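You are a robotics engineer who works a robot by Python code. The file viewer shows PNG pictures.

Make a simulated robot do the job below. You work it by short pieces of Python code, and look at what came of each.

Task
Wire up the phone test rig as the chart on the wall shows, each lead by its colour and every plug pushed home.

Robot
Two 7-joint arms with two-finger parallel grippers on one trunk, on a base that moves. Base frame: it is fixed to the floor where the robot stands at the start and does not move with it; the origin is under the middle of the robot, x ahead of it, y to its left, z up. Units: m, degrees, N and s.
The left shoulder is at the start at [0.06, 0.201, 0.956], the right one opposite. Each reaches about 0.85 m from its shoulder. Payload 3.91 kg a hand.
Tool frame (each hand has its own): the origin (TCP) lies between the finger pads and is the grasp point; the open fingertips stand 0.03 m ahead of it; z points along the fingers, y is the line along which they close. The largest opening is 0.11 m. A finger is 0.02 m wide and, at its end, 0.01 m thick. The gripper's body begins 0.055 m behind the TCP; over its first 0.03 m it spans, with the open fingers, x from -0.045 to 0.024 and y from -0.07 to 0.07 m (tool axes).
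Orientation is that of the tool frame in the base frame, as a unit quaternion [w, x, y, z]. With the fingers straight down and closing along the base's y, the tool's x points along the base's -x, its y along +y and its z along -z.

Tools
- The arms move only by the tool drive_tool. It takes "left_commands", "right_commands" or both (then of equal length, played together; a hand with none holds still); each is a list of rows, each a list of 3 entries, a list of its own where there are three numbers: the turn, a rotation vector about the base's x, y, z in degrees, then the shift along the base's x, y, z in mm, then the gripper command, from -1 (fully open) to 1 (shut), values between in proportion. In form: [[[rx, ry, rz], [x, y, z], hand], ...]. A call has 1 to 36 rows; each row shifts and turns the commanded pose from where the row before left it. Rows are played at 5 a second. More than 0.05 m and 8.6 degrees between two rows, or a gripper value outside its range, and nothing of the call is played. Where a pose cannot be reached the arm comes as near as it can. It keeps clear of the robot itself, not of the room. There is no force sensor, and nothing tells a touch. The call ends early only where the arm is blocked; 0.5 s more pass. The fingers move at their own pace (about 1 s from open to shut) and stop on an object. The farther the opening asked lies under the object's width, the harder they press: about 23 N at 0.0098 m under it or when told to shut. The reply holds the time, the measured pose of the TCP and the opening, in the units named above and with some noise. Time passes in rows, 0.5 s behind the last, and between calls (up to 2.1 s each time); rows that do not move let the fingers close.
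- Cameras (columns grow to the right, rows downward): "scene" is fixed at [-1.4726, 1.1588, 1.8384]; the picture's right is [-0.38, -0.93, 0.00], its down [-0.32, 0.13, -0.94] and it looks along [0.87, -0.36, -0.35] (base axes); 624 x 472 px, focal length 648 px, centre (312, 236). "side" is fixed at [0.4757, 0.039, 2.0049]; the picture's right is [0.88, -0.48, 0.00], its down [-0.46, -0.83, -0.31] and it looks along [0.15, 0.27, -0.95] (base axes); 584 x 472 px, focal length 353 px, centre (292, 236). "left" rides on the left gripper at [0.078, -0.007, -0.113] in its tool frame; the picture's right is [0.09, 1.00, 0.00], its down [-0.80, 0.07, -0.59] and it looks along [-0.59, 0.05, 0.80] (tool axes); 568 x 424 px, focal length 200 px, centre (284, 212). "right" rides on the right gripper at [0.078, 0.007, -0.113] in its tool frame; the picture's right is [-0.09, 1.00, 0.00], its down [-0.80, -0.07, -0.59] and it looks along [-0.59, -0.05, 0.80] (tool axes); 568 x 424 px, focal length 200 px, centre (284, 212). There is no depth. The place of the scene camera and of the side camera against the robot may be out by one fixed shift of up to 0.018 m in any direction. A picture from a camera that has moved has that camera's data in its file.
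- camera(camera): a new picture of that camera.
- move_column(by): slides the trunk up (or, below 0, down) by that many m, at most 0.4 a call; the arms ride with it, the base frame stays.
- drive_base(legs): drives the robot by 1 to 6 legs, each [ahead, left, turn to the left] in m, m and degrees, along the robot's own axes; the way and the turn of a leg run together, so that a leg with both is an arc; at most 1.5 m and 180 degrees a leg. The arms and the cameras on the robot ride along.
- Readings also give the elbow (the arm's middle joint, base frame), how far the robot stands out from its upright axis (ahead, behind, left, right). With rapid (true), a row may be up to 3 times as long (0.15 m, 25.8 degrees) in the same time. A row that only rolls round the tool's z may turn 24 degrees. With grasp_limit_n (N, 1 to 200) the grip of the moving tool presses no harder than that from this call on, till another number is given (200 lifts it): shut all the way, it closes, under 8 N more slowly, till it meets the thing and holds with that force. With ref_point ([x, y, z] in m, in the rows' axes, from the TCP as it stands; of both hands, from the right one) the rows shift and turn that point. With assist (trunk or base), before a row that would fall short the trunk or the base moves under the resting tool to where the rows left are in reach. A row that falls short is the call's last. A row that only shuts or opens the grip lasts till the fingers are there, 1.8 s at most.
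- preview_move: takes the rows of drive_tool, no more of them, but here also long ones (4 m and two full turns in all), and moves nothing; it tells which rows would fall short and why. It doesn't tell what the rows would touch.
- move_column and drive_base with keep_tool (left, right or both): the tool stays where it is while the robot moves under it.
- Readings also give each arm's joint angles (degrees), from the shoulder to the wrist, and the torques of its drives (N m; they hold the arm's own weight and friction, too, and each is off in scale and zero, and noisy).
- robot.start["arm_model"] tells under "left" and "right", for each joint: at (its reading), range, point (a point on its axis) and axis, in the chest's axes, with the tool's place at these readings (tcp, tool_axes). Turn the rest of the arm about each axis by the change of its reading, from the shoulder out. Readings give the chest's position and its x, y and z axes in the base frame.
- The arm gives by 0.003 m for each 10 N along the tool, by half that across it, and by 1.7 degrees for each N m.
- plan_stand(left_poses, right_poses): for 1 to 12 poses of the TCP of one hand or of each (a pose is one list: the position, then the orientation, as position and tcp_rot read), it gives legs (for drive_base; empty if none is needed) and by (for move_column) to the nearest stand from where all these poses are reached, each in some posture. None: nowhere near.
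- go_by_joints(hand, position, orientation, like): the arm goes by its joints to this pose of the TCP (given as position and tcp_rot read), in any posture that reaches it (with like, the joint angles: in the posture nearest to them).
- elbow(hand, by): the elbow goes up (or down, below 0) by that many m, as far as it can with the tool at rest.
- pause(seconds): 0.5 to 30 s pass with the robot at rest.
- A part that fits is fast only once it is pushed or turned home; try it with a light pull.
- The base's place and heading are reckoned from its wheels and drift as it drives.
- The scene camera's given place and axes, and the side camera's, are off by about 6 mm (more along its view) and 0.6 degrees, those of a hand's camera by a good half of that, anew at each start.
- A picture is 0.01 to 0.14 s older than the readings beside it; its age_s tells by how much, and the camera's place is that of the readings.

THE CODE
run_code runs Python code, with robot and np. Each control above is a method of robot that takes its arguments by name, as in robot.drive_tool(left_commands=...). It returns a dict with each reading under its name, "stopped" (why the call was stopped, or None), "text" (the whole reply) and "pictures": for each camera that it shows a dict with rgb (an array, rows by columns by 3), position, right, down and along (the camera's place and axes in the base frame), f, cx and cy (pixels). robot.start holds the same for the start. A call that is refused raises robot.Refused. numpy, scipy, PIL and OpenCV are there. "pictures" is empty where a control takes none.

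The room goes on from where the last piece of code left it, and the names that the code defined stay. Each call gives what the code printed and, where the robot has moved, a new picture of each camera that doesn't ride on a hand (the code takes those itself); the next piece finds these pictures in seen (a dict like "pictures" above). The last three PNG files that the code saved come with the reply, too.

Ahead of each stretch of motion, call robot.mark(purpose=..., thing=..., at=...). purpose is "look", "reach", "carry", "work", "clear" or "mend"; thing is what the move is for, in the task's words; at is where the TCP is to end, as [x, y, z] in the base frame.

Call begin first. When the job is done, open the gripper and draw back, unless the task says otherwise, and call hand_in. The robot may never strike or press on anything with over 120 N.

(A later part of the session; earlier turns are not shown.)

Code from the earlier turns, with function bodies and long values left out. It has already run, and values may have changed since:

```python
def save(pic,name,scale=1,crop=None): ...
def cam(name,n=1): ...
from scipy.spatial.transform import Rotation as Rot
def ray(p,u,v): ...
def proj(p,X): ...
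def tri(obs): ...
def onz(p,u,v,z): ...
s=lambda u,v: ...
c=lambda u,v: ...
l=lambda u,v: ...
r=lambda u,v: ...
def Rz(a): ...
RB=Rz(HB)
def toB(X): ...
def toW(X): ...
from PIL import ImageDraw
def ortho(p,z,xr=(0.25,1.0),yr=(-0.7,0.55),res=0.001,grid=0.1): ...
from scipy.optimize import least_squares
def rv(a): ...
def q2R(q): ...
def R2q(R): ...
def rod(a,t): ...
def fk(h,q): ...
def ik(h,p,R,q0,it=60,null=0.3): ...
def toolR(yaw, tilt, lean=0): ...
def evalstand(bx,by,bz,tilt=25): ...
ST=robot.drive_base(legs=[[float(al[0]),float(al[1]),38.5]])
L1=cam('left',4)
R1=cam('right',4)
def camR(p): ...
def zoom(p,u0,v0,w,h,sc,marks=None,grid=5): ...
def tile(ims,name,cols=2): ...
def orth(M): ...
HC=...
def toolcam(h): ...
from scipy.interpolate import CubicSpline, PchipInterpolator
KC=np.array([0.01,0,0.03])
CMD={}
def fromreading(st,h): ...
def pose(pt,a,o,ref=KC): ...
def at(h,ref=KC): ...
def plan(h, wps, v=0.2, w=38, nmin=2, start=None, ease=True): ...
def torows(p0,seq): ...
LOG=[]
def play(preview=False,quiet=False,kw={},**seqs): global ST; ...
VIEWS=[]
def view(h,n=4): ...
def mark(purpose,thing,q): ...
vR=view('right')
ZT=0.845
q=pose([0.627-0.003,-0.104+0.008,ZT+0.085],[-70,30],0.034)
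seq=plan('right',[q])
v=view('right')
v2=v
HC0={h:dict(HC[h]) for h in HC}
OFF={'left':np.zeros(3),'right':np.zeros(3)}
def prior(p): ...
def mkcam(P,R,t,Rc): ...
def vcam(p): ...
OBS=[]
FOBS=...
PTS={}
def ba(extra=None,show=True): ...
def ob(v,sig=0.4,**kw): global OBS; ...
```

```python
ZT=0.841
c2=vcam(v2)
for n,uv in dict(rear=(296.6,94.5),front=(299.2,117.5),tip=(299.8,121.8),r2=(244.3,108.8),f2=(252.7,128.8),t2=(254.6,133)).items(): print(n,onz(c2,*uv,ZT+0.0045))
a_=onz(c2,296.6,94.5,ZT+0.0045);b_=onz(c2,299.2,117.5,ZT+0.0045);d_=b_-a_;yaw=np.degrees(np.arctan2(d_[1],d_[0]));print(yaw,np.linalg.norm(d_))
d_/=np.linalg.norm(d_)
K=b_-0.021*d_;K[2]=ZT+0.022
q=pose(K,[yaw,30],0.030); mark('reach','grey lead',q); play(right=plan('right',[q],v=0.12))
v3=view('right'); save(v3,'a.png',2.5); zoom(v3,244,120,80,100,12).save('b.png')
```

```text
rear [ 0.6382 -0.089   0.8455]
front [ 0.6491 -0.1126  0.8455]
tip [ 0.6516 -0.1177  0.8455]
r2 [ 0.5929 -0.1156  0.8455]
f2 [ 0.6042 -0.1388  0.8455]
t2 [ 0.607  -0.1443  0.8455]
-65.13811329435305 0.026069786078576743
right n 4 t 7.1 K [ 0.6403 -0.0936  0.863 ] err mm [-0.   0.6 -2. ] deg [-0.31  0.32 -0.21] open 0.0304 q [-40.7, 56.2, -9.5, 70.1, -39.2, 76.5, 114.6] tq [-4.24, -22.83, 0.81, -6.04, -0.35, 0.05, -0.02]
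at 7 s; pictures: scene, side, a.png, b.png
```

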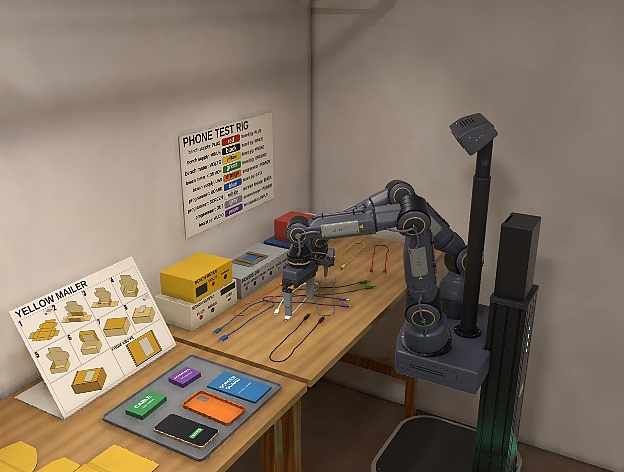

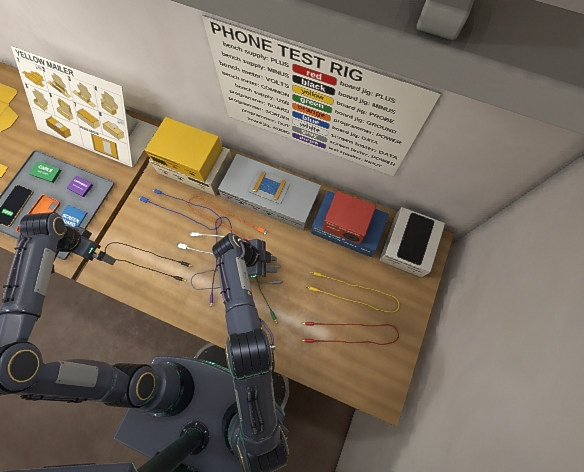

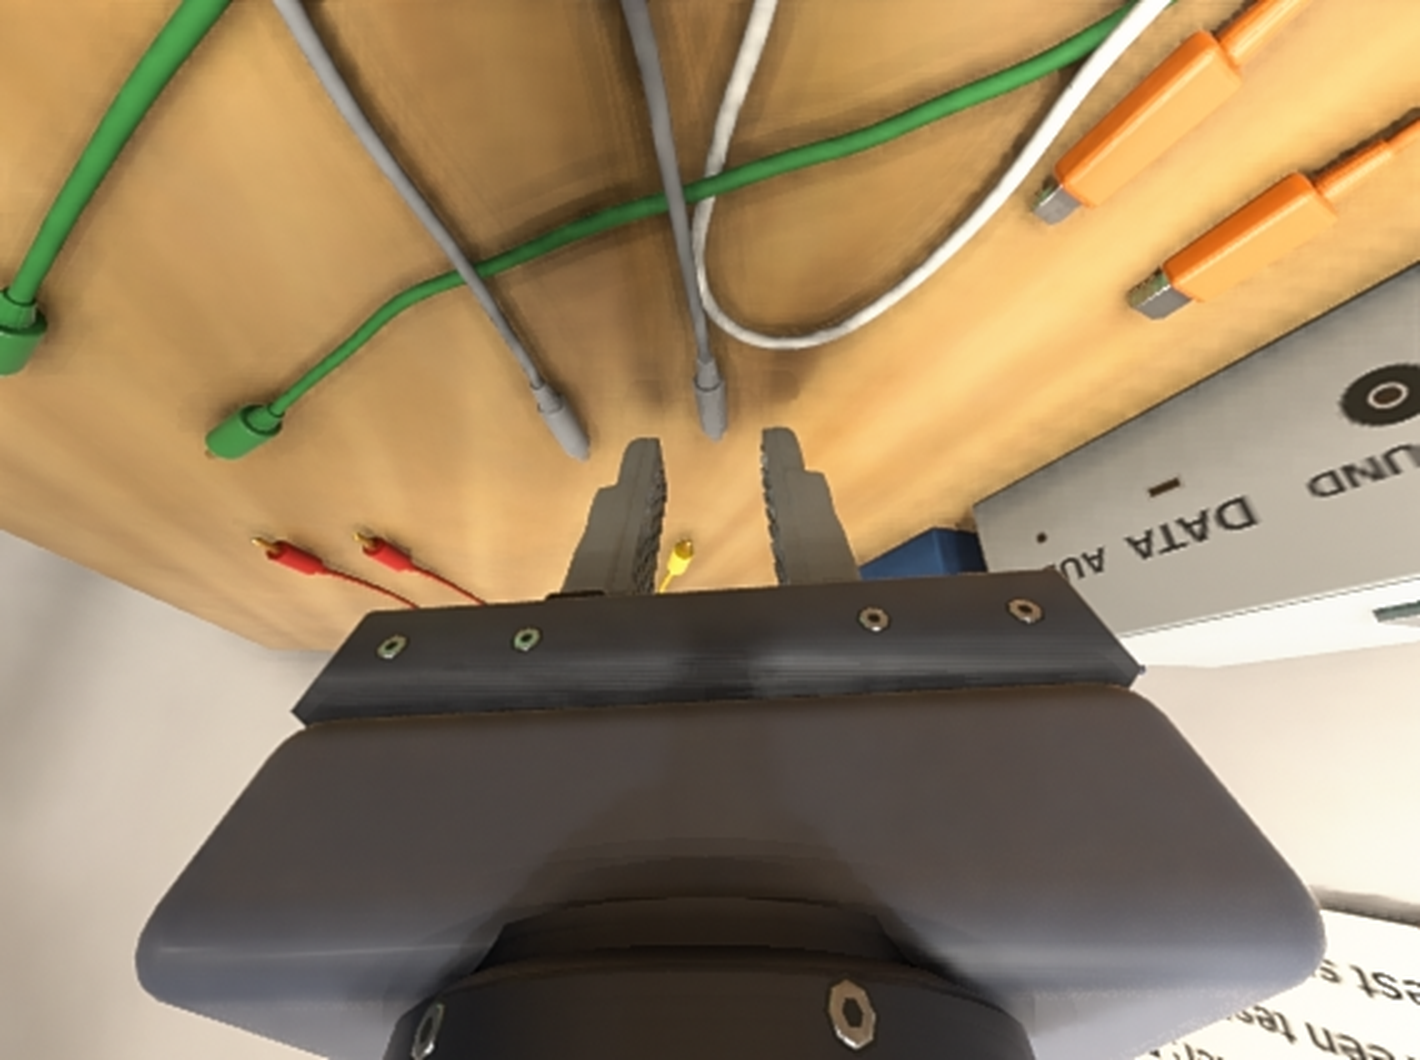

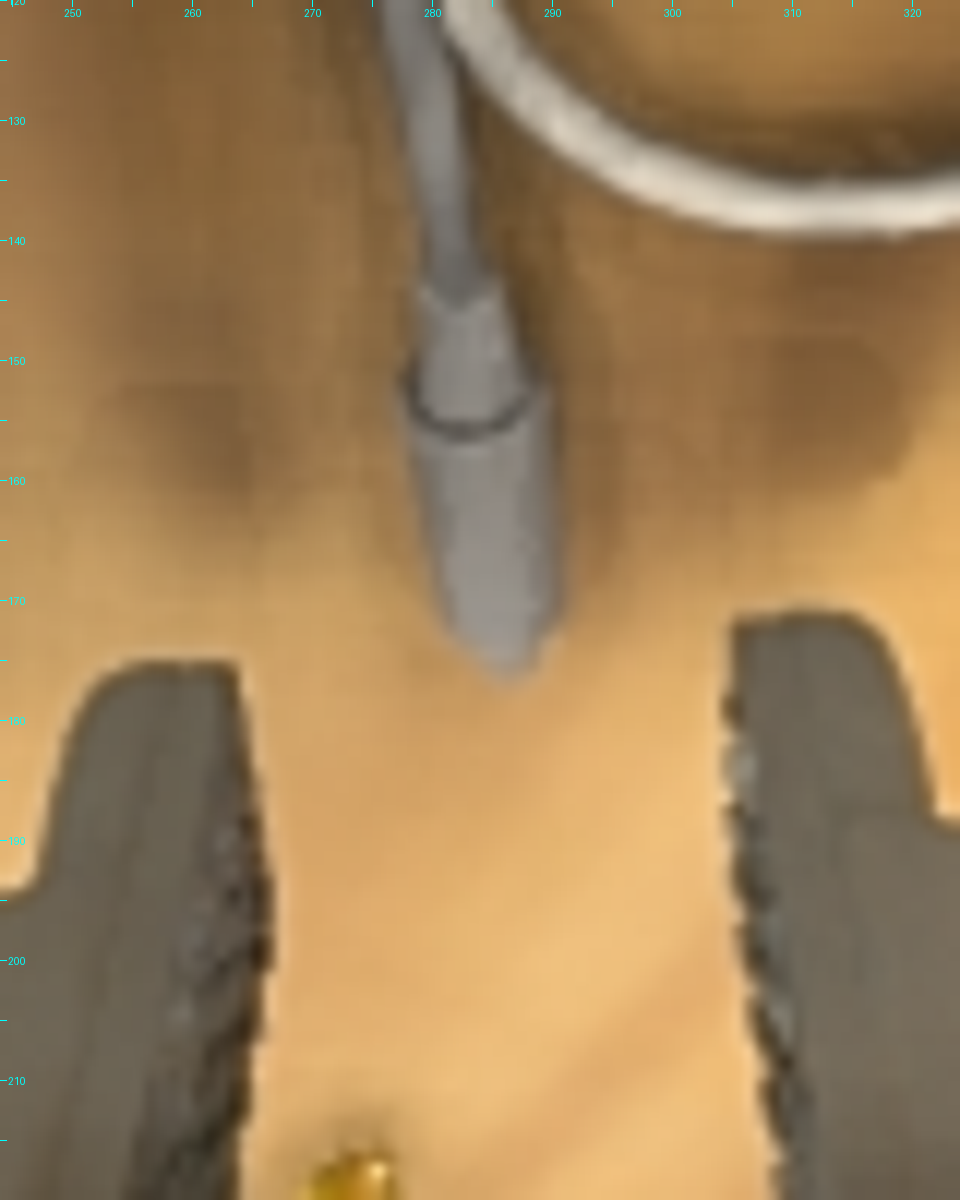

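```python
def zz(v,pts,r=14,sc=12,name='a.png',cols=4,marks=None):
    tile([zoom(v,int(u)-r,int(w)-r,2*r,2*r,sc,marks=marks) for u,w in pts],name,cols)
zz(v2,[(421,158),(463,127),(538,72),(398,153),(408,10),(450,47),(296,95),(244,108),(78,100),(413,204),(84,80),(153,121)],name='a.png')
zz(v3,[(417,215),(465,195),(554,158),(390,202),(421,81),(461,119),(283,152),(221,161),(106,218),(148,216),(90,178),(274,219)],name='b.png')
```

```text
at 7 s; pictures: a.png, b.png
```

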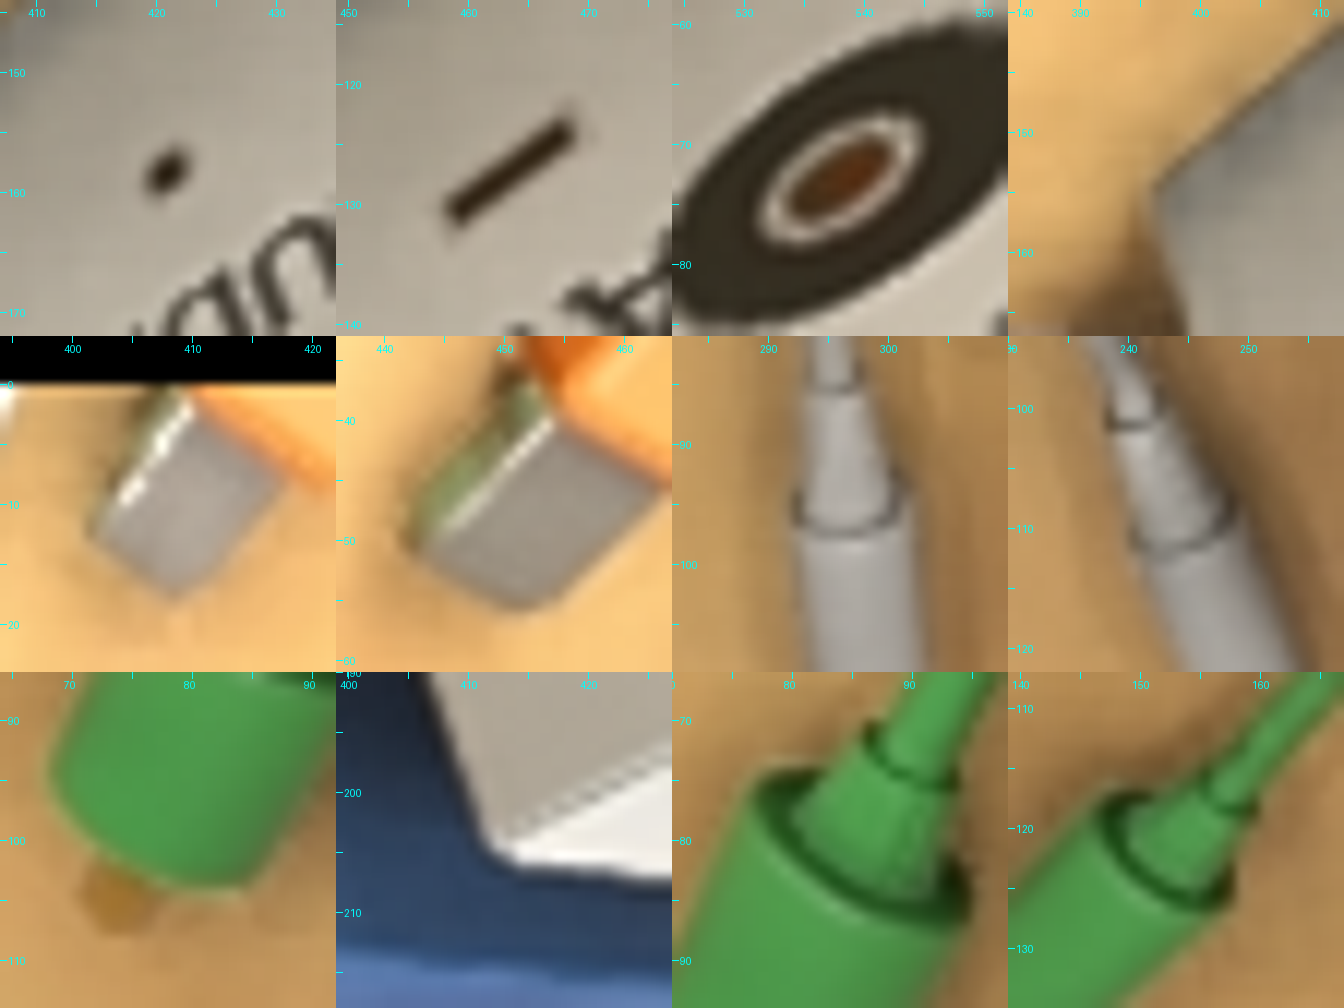

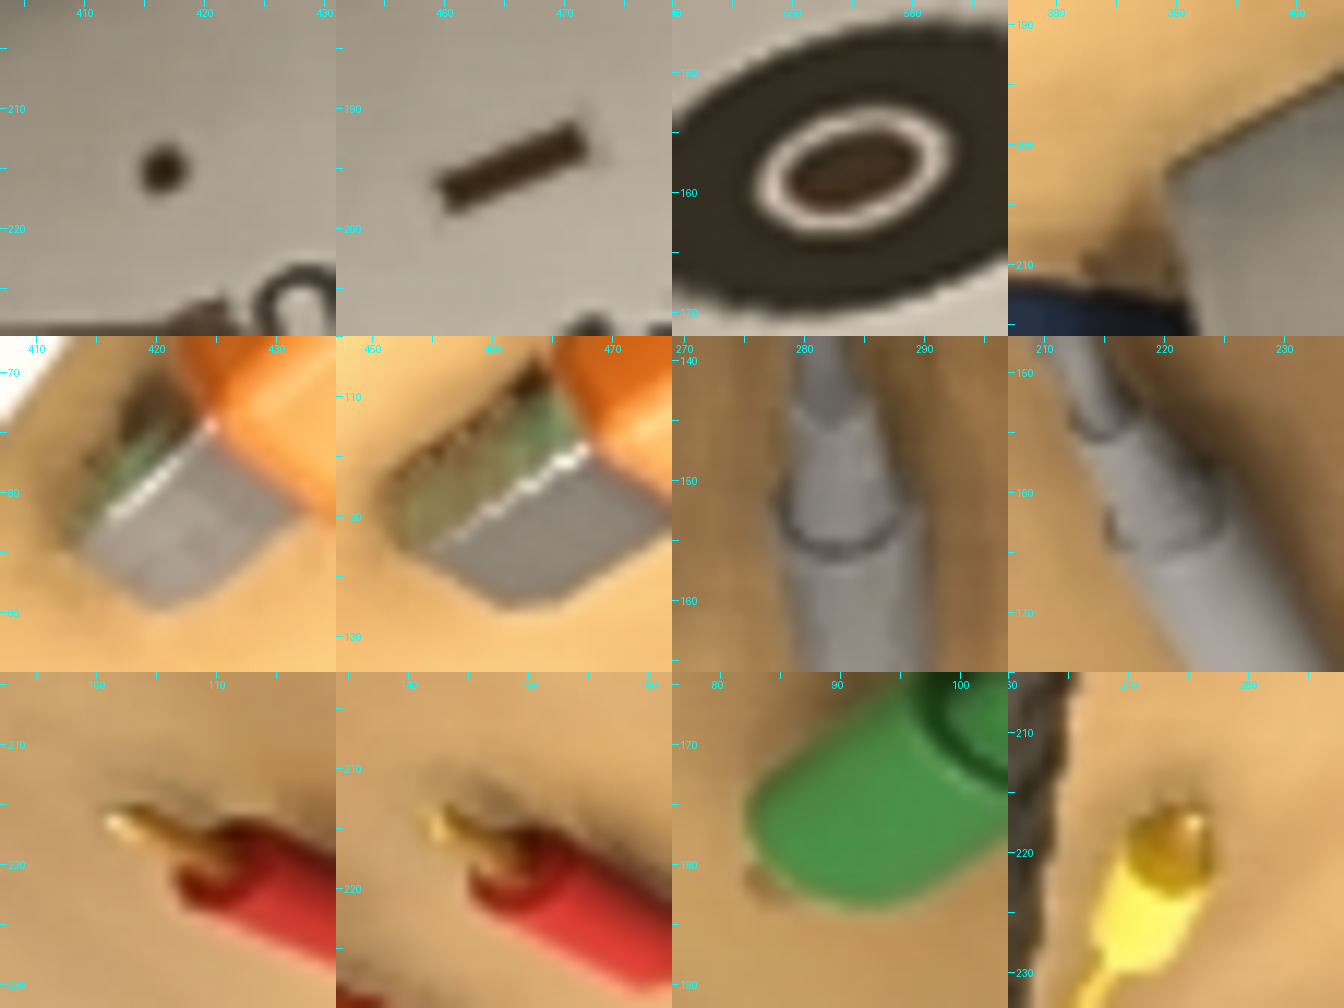

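```python
ob(v2,0.25,jAUDIO=(420.9,158.25),jDATA=(463.5,127.3),jGROUND=(538.0,72.8))
ob(v2,0.5,jigBR=(396,155),gy1r=(296.75,95),gy1s=(295.4,84.2),gy2r=(244.6,109.3),gn1t=(73.75,105))
ob(v3,0.25,jAUDIO=(416.6,215.1),jDATA=(465.75,194.9),jGROUND=(555.1,158.2))
ob(v3,0.5,jigBR=(389.25,202.3),gy1r=(283.2,151.9),gy1s=(282.1,142.9),gy2r=(220.3,161.5),rd2t=(102.25,216.5),rd2b=(110.7,220.1),rd1t=(142.8,214.6),rd1b=(149.3,218.3),gn2t=(84.3,181.3),ye1t=(274.9,218),ye1b=(273.7,220.1))
FOBS['right']+=[([0.01,-0.015,0.03],263.6,175.2),([0.01,0.015,0.03],304.8,171.7)]
def flat(P): 
    z=[P[n][2] for n in ['rd1t','rd2t','ye1t','gn1t','gn2t','rd1b','rd2b','ye1b']]
    return list((np.array(z)-np.mean(z))/0.0005)+[(P['jAUDIO'][2]-P['jDATA'][2])/0.0002,(P['jGROUND'][2]-P['jDATA'][2])/0.0002]
ba(flat,show=2)
```

```text
cost 18.5 n 59 hand-eye [ 1.41  0.75  0.06 -0.03  0.01 -0.04 -1.77 -0.23  1.37  0.31  0.34  0.14]
      gn1t [ 0.4387 -0.149   0.8448] [0.8 0.8 0.9] [(1, 0.0, 0.3), (2, -0.5, 0.4)]
      gn2t [ 0.4776 -0.1819  0.8451] [0.7 0.7 0.8] [(1, 0.2, -0.1), (2, 0.3, 0.2), (3, -0.2, 0.0)]
      gy1r [ 0.6383 -0.0888  0.8453] [0.9 1.8 2. ] [(2, -0.2, -0.0), (3, 0.1, 0.0)]
      gy1s [ 0.6337 -0.0788  0.8465] [0.9 1.6 2. ] [(2, -0.0, -0.0), (3, 0.0, 0.0)]
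      gy2r [ 0.5931 -0.1152  0.8455] [0.6 2.1 2. ] [(2, -0.2, -0.0), (3, 0.2, 0.0)]
    jAUDIO [ 0.7994 -0.1113  0.8717] [2.3 1.7 1.4] [(2, -0.0, -0.0), (3, 0.0, 0.1)]
     jDATA [ 0.7998 -0.0639  0.8717] [2.4 1.3 1.4] [(2, -0.0, -0.0), (3, 0.0, 0.1)]
   jGROUND [ 0.8    -0.0114  0.8718] [2.5 0.9 1.4] [(2, 0.0, 0.0), (3, -0.0, -0.1)]
     jigBR [ 0.8033 -0.143   0.8403] [4.1 3.3 2.9] [(2, 0.1, -0.0), (3, -0.1, 0.0)]
      rd1b [ 0.5124 -0.2655  0.8454] [0.7 0.8 0.9] [(1, -0.1, -0.1), (2, 0.1, -0.2), (3, 0.0, 0.2)]
      rd1t [ 0.5074 -0.2541  0.8455] [0.7 0.8 0.9] [(1, -0.1, -0.1), (2, 0.2, -0.5), (3, -0.1, 0.3)]
      rd2b [ 0.4638 -0.2847  0.8453] [0.8 0.8 1. ] [(1, 0.1, -0.2), (2, 0.5, 0.3), (3, -0.2, -0.1)]
      rd2t [ 0.4591 -0.2724  0.8455] [0.8 0.8 1. ] [(1, -0.2, 0.2), (2, -0.0, -0.3), (3, -0.1, -0.1)]
      ye1b [ 0.6738 -0.229   0.8453] [0.8 1.  0.9] [(1, -0.1, 0.4), (2, -0.1, -0.3), (3, -0.2, 0.0)]
      ye1t [ 0.6724 -0.2172  0.8456] [0.7 0.9 0.9] [(1, -0.1, -0.1), (2, -0.0, 0.3), (3, 0.2, -0.8)]
view 1 [ 0.25 -0.11  0.14 -0.   -0.02 -0.03]
view 2 [ 0.21  0.   -0.2   0.04 -0.    0.08]
view 3 [-0.48  0.11  0.05 -0.02  0.04 -0.06]
at 7 s; pictures: none, as the robot has not moved
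```

```python
ZT=0.840
def frame(yaw,pitch=0,roll=0): return Rz(np.radians(yaw))@rod([0,1,0],-np.radians(pitch))@rod([1,0,0],np.radians(roll))
# plug frames: origin at the middle of the body's front face, x to the tip
MOD=dict(barrel=dict(kind='cyl',parts=[(-0.026,0,0.0047,0.0047),(0,0.008,0.0025,0.0025),(-0.036,-0.026,0.0024,0.0037)],L=0.026,tip=0.008,r=0.0047),
         banana=dict(kind='cyl',parts=[(-0.026,0,0.0056,0.0056),(0,0.014,0.002,0.002),(-0.036,-0.026,0.0024,0.0037)],L=0.026,tip=0.014,r=0.0056))
def outline(c_,m,O,F):
    from scipy.spatial import ConvexHull
    out=[]
    for pt in MOD[m]['parts']:
        if MOD[m]['kind']=='cyl':
            t=np.linspace(0,2*np.pi,40); rings=[np.stack([np.full_like(t,x),r_*np.cos(t),r_*np.sin(t)],1) for x,r_ in [(pt[0],pt[2]),(pt[1],pt[3])]]
        else:
            rings=[np.array([[x,sy*pt[2],sz*pt[3]] for sy,sz in [(1,1),(1,-1),(-1,-1),(-1,1),(1,1)]]) for x in pt[:2]]
        uv=[proj(c_,O+r_@F.T) for r_ in rings]; al=np.vstack(uv); hv=ConvexHull(al).vertices
        out.append(al[np.r_[hv,hv[0]]]); out.append(uv[0] if pt[0]<0 else uv[1])
    return out
def over(c_,lines,ctr,r=22,sc=14,marks=None,rw=None):
    rw=rw or r
    u0,v0=int(ctr[0])-rw,int(ctr[1])-r; im=zoom(c_,u0,v0,2*rw,2*r,sc,marks); d=ImageDraw.Draw(im)
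    for L_ in lines: d.line([((a-u0)*sc,(b-v0)*sc) for a,b in L_],fill=(255,0,255),width=1)
    return im
def showplug(vs,m,O,F,name='a.png',r=22,sc=14):
    ims=[]
    for v in vs:
        c_=vcam(v); ims.append(over(c_,outline(c_,m,O,F),proj(c_,O-F[:,0]*0.01),r,sc))
    tile(ims,name,min(3,len(ims)))
F=frame(-65.1); O=onz(vcam(v3),283.2,151.9,ZT+0.0047)+F[:,0]*0.026; print(O)
showplug([v2,v3],'barrel',O,F)
a_=PTS['rd2b'];d_=PTS['rd2t']-a_;showplug([vR,v2,v3],'banana',a_,frame(np.degrees(np.arctan2(d_[1],d_[0]))),'b.png',r=20,sc=12)
for v in [vR,v2,v3]: print((v['pose'][0]-v['cmd']['p'])*1000,np.degrees(Rot.from_matrix(v['pose'][1]@toolR(*v['cmd']['a']).T).as_rotvec()))
```

```text
[ 0.6494 -0.1131  0.8447]
[ 0.2322 -0.1984  0.1335] [-0.0164  0.0631 -0.0314]
[ 0.7018  0.3944 -0.4626] [0.0144 0.0041 0.174 ]
[-0.1927  0.4746 -1.1449] [-0.2053  0.2308 -0.2044]
at 7 s; pictures: a.png, b.png
```

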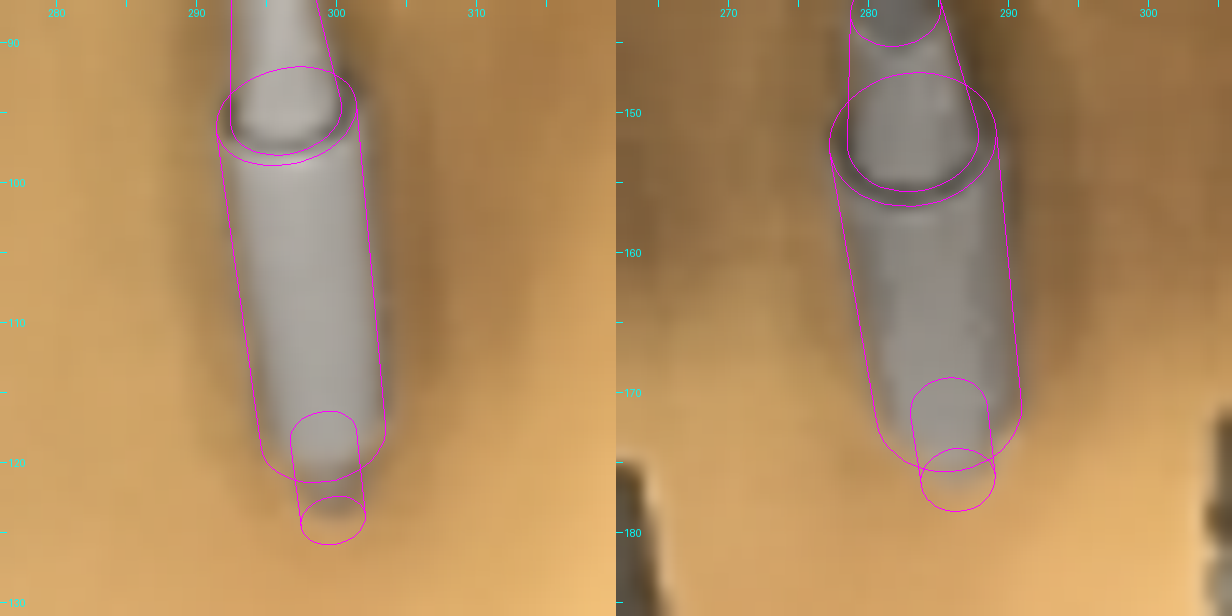

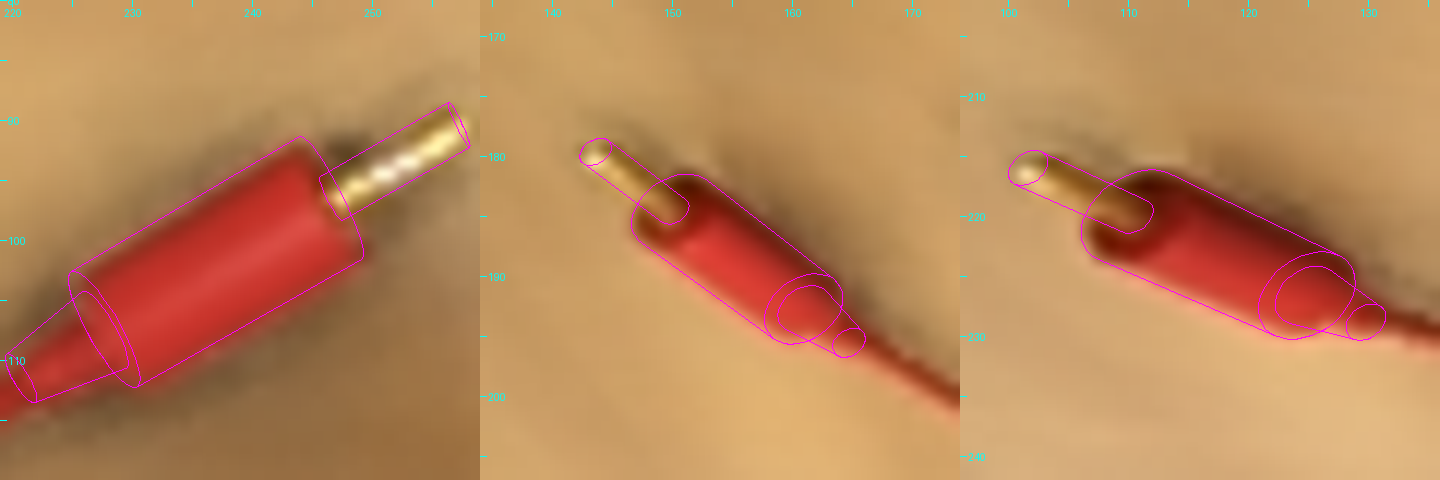

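```python
MOD['banana'].update(parts=[(-0.026,0,0.0055,0.0055),(0,0.0135,0.002,0.002),(-0.036,-0.026,0.0024,0.0037)],r=0.0055)
MOD['barrel'].update(parts=[(-0.0255,0,0.0045,0.0045),(0,0.007,0.0025,0.002),(-0.0355,-0.0255,0.0024,0.0037)],r=0.0045,L=0.0255,tip=0.007)
O=O-F[:,0]*0.0005
K=O-0.0205*F[:,0];K[2]=ZT+0.0008
off=v3['pose'][0]-v3['cmd']['p']
q=pose(K-off,[-65.1,30],0.022); mark('reach','grey lead',q)
seq=plan('right',[q],v=0.06); seq+=[dict(q,o=0.0)]
play(right=seq)
v4=view('right'); save(v4,'a.png',2.5); showplug([v4],'barrel',O,F,'b.png',r=32)
```

```text
right n 4 t 8.8 K [ 0.6408 -0.0945  0.8419] err mm [-2.2  0.8 -1. ] deg [-0.13 -0.03  0.12] open 0.0086 q [-40.4, 57.4, -9.9, 72.2, -39.8, 73.2, 116.1] tq [-3.79, -20.89, 0.66, -6.24, -0.31, -0.09, -0.07]
at 9 s; pictures: scene, side, a.png, b.png
```

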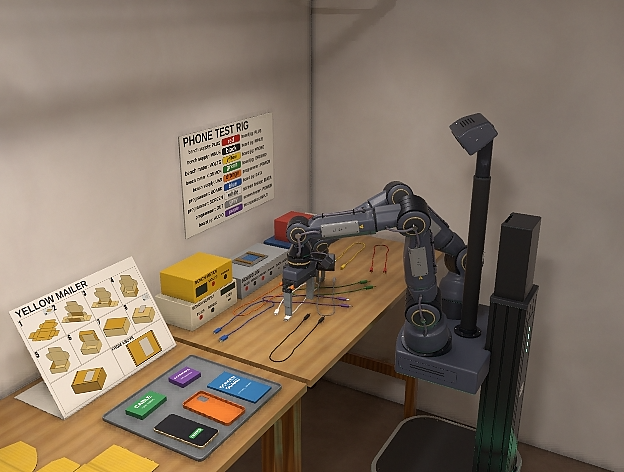

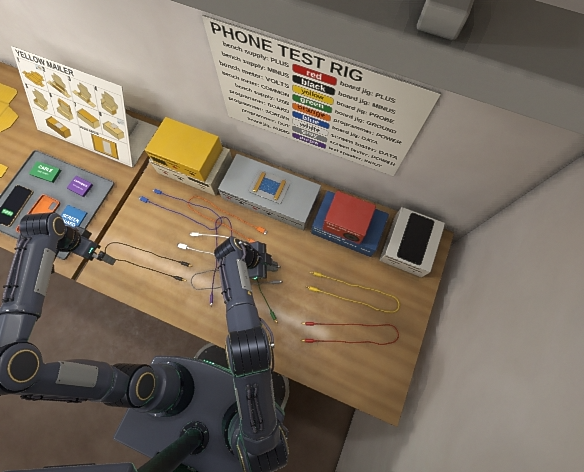

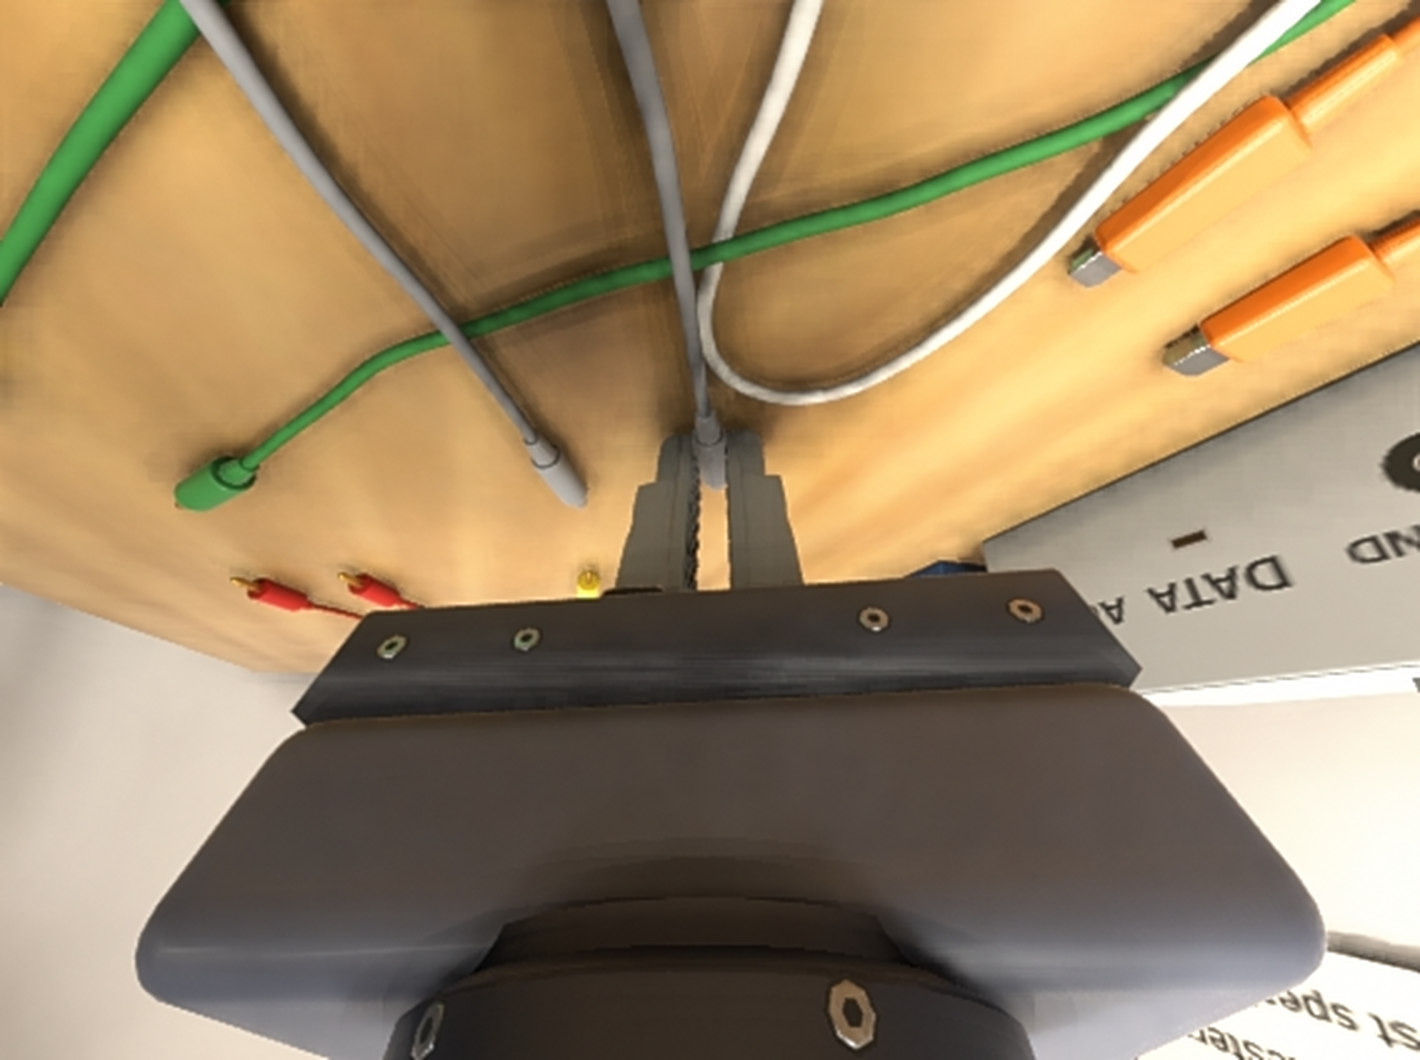

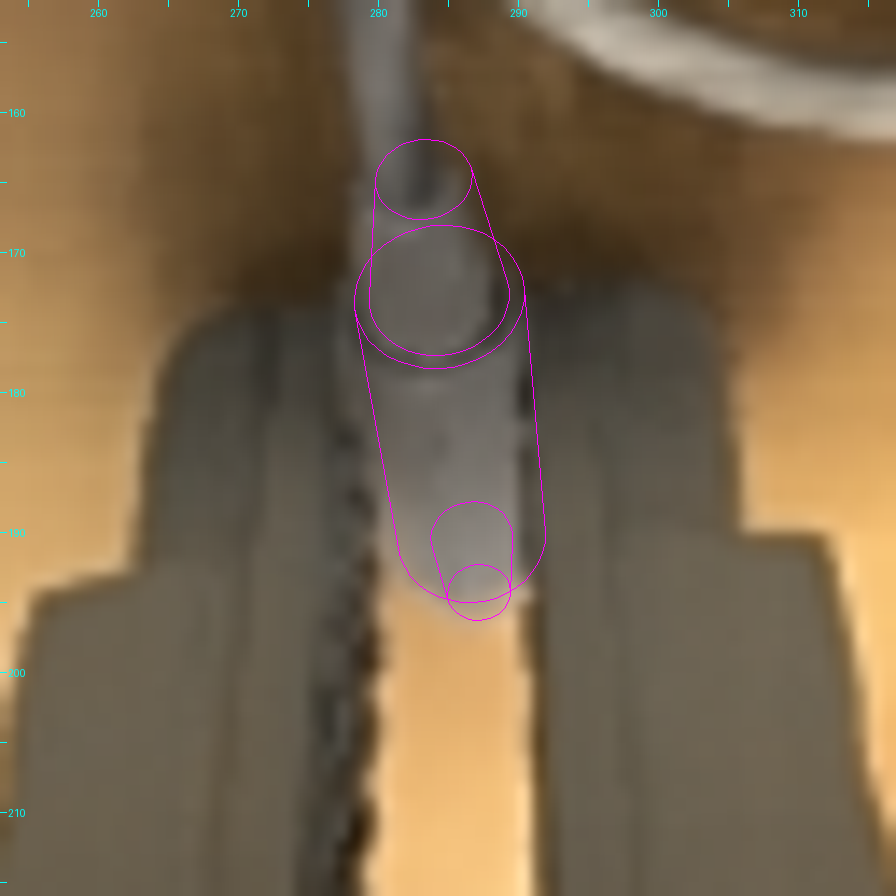

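```python
K0=at('right')
q1=pose(K0+[0.002,-0.012,0.04],[-58,30],0); q2=pose([0.70,-0.335,0.895],[0,30],0)
mark('carry','grey lead',q2); play(right=plan('right',[q1,q2],v=0.16))
v5=view('right'); save(v5,'a.png',2.5); zoom(v5,252,150,64,64,14).save('b.png')
ortho(seen['side'],0.845,xr=(0.3,0.9),yr=(-0.65,0.5)).save('c.png')
```

```text
right n 11 t 11.7 K [ 0.7   -0.335  0.895] err mm [-0.6 -1.4 -0.8] deg [ 0.2   0.12 -0.16] open 0.0085 q [5.8, 27.2, 7.2, 90.9, -36.7, 35.9, 19.9] tq [-4.0, -18.95, 2.95, -5.96, -0.14, -0.54, 0.02]
at 12 s; pictures: scene, side, a.png, b.png, c.png
```

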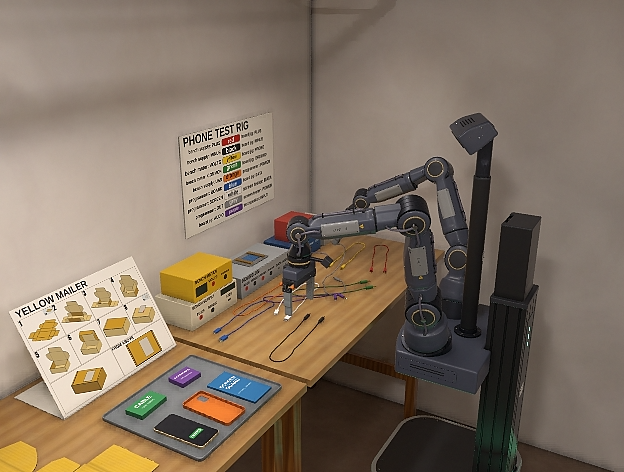

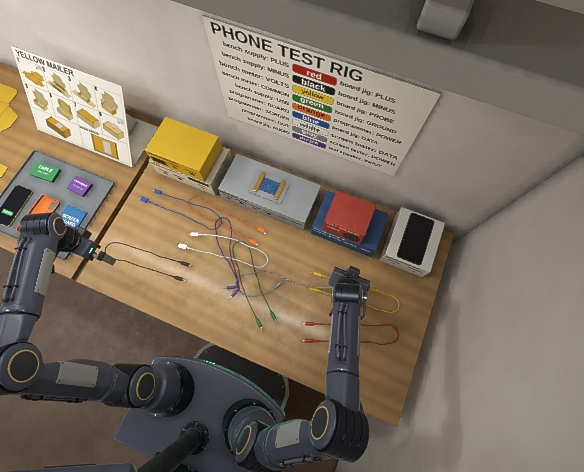

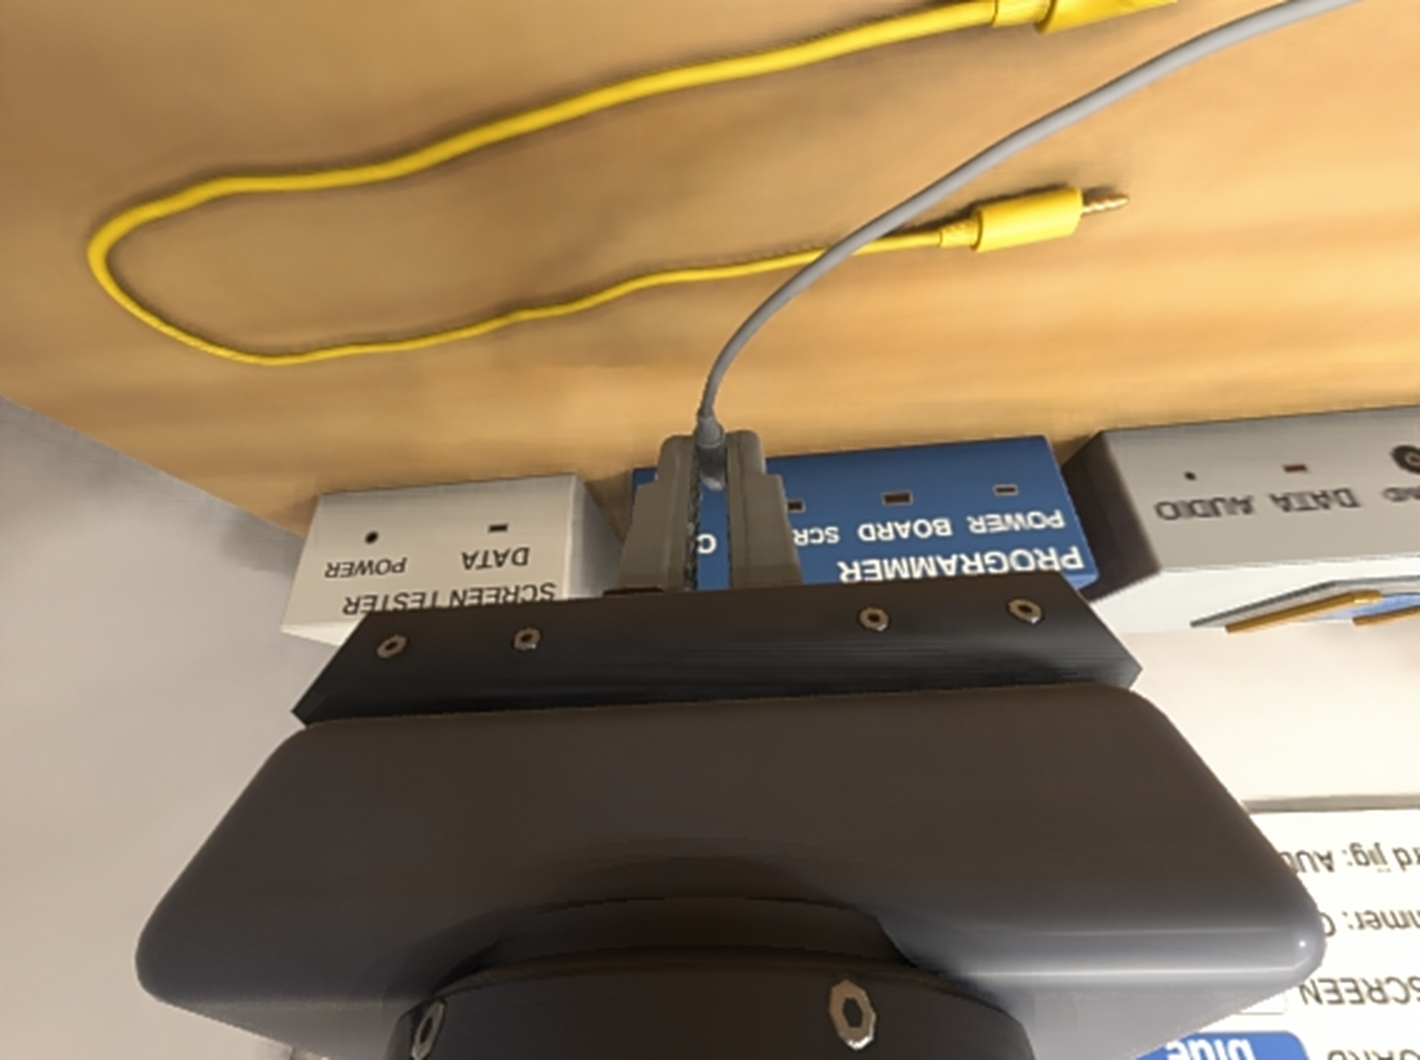

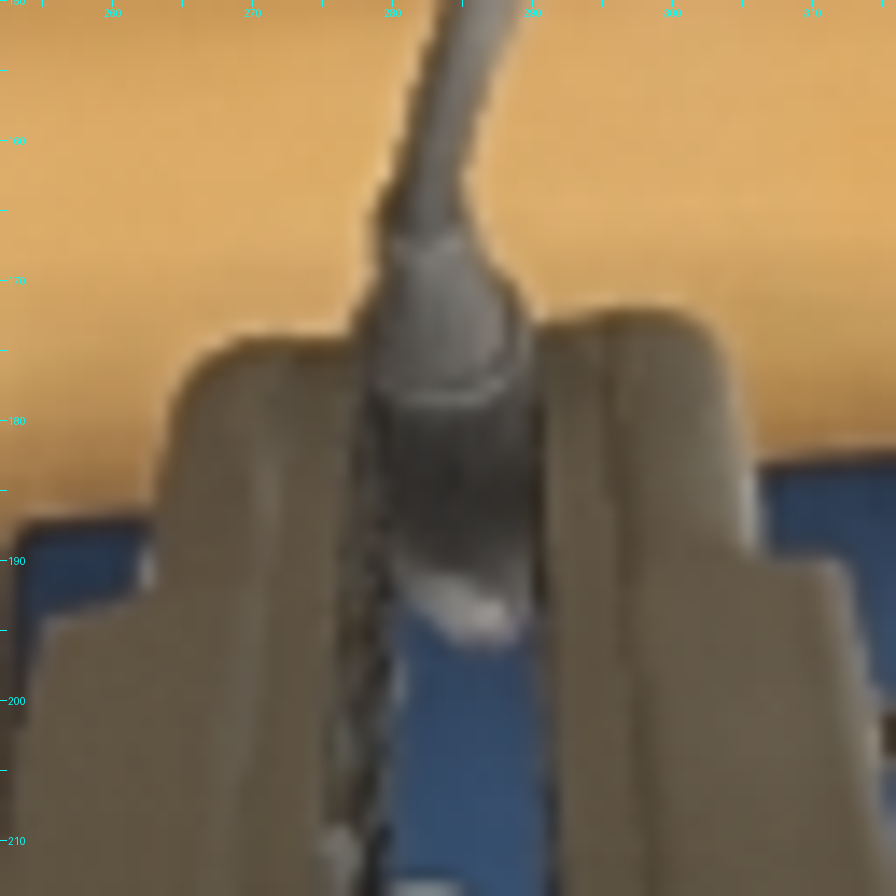

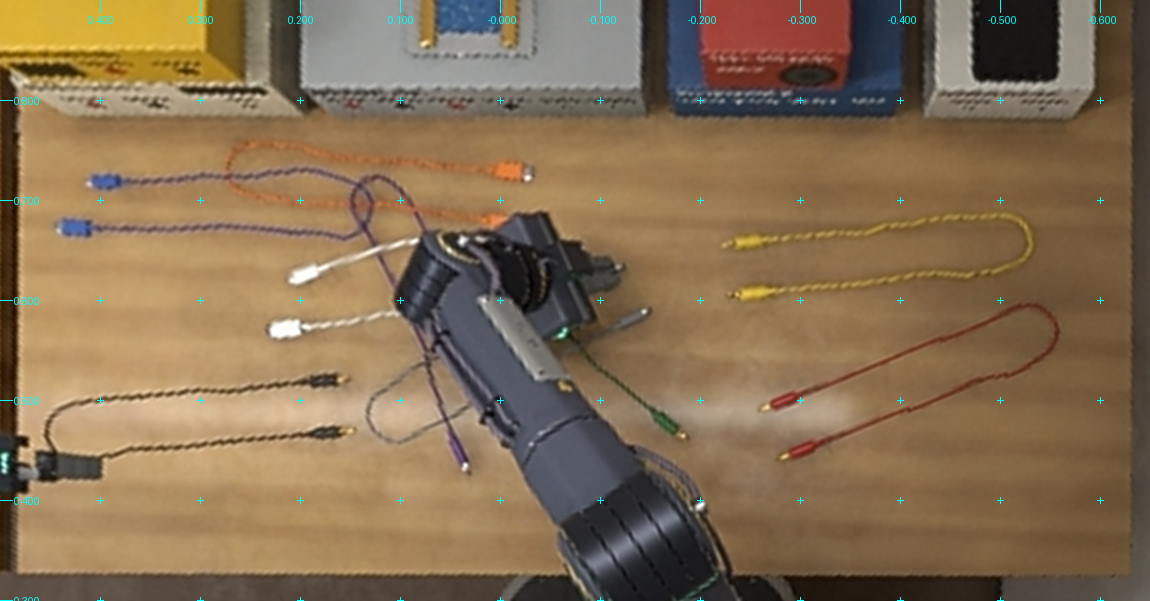

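```python
def side(n=6):
    p=cam('side',n)
    for k in ['position','right','down','along']: p[k]=toB(p[k])
    p['position']=p['position']+SOFF
    return p
SOFF=np.array([0.017,0.014,0])
def orthoB(p,z,xr=(0.3,0.9),yr=(-0.65,0.5),res=0.0008,grid=0.1):
    q=dict(p)
    for k in ['position','right','down','along']: q[k]=toW(p[k])
    return ortho(q,z,xr,yr,res,grid)
S=side(); orthoB(S,0.843,xr=(0.38,0.8),yr=(-0.35,0.28),res=0.00045,grid=0.05).save('a.png')
C=cam('scene',8); save(C,'b.png',10,(260,255,400,345))
vl=view('left'); save(vl,'c.png',7,(0,90,180,260))
```

```text
at 14 s; pictures: a.png, b.png, c.png
```

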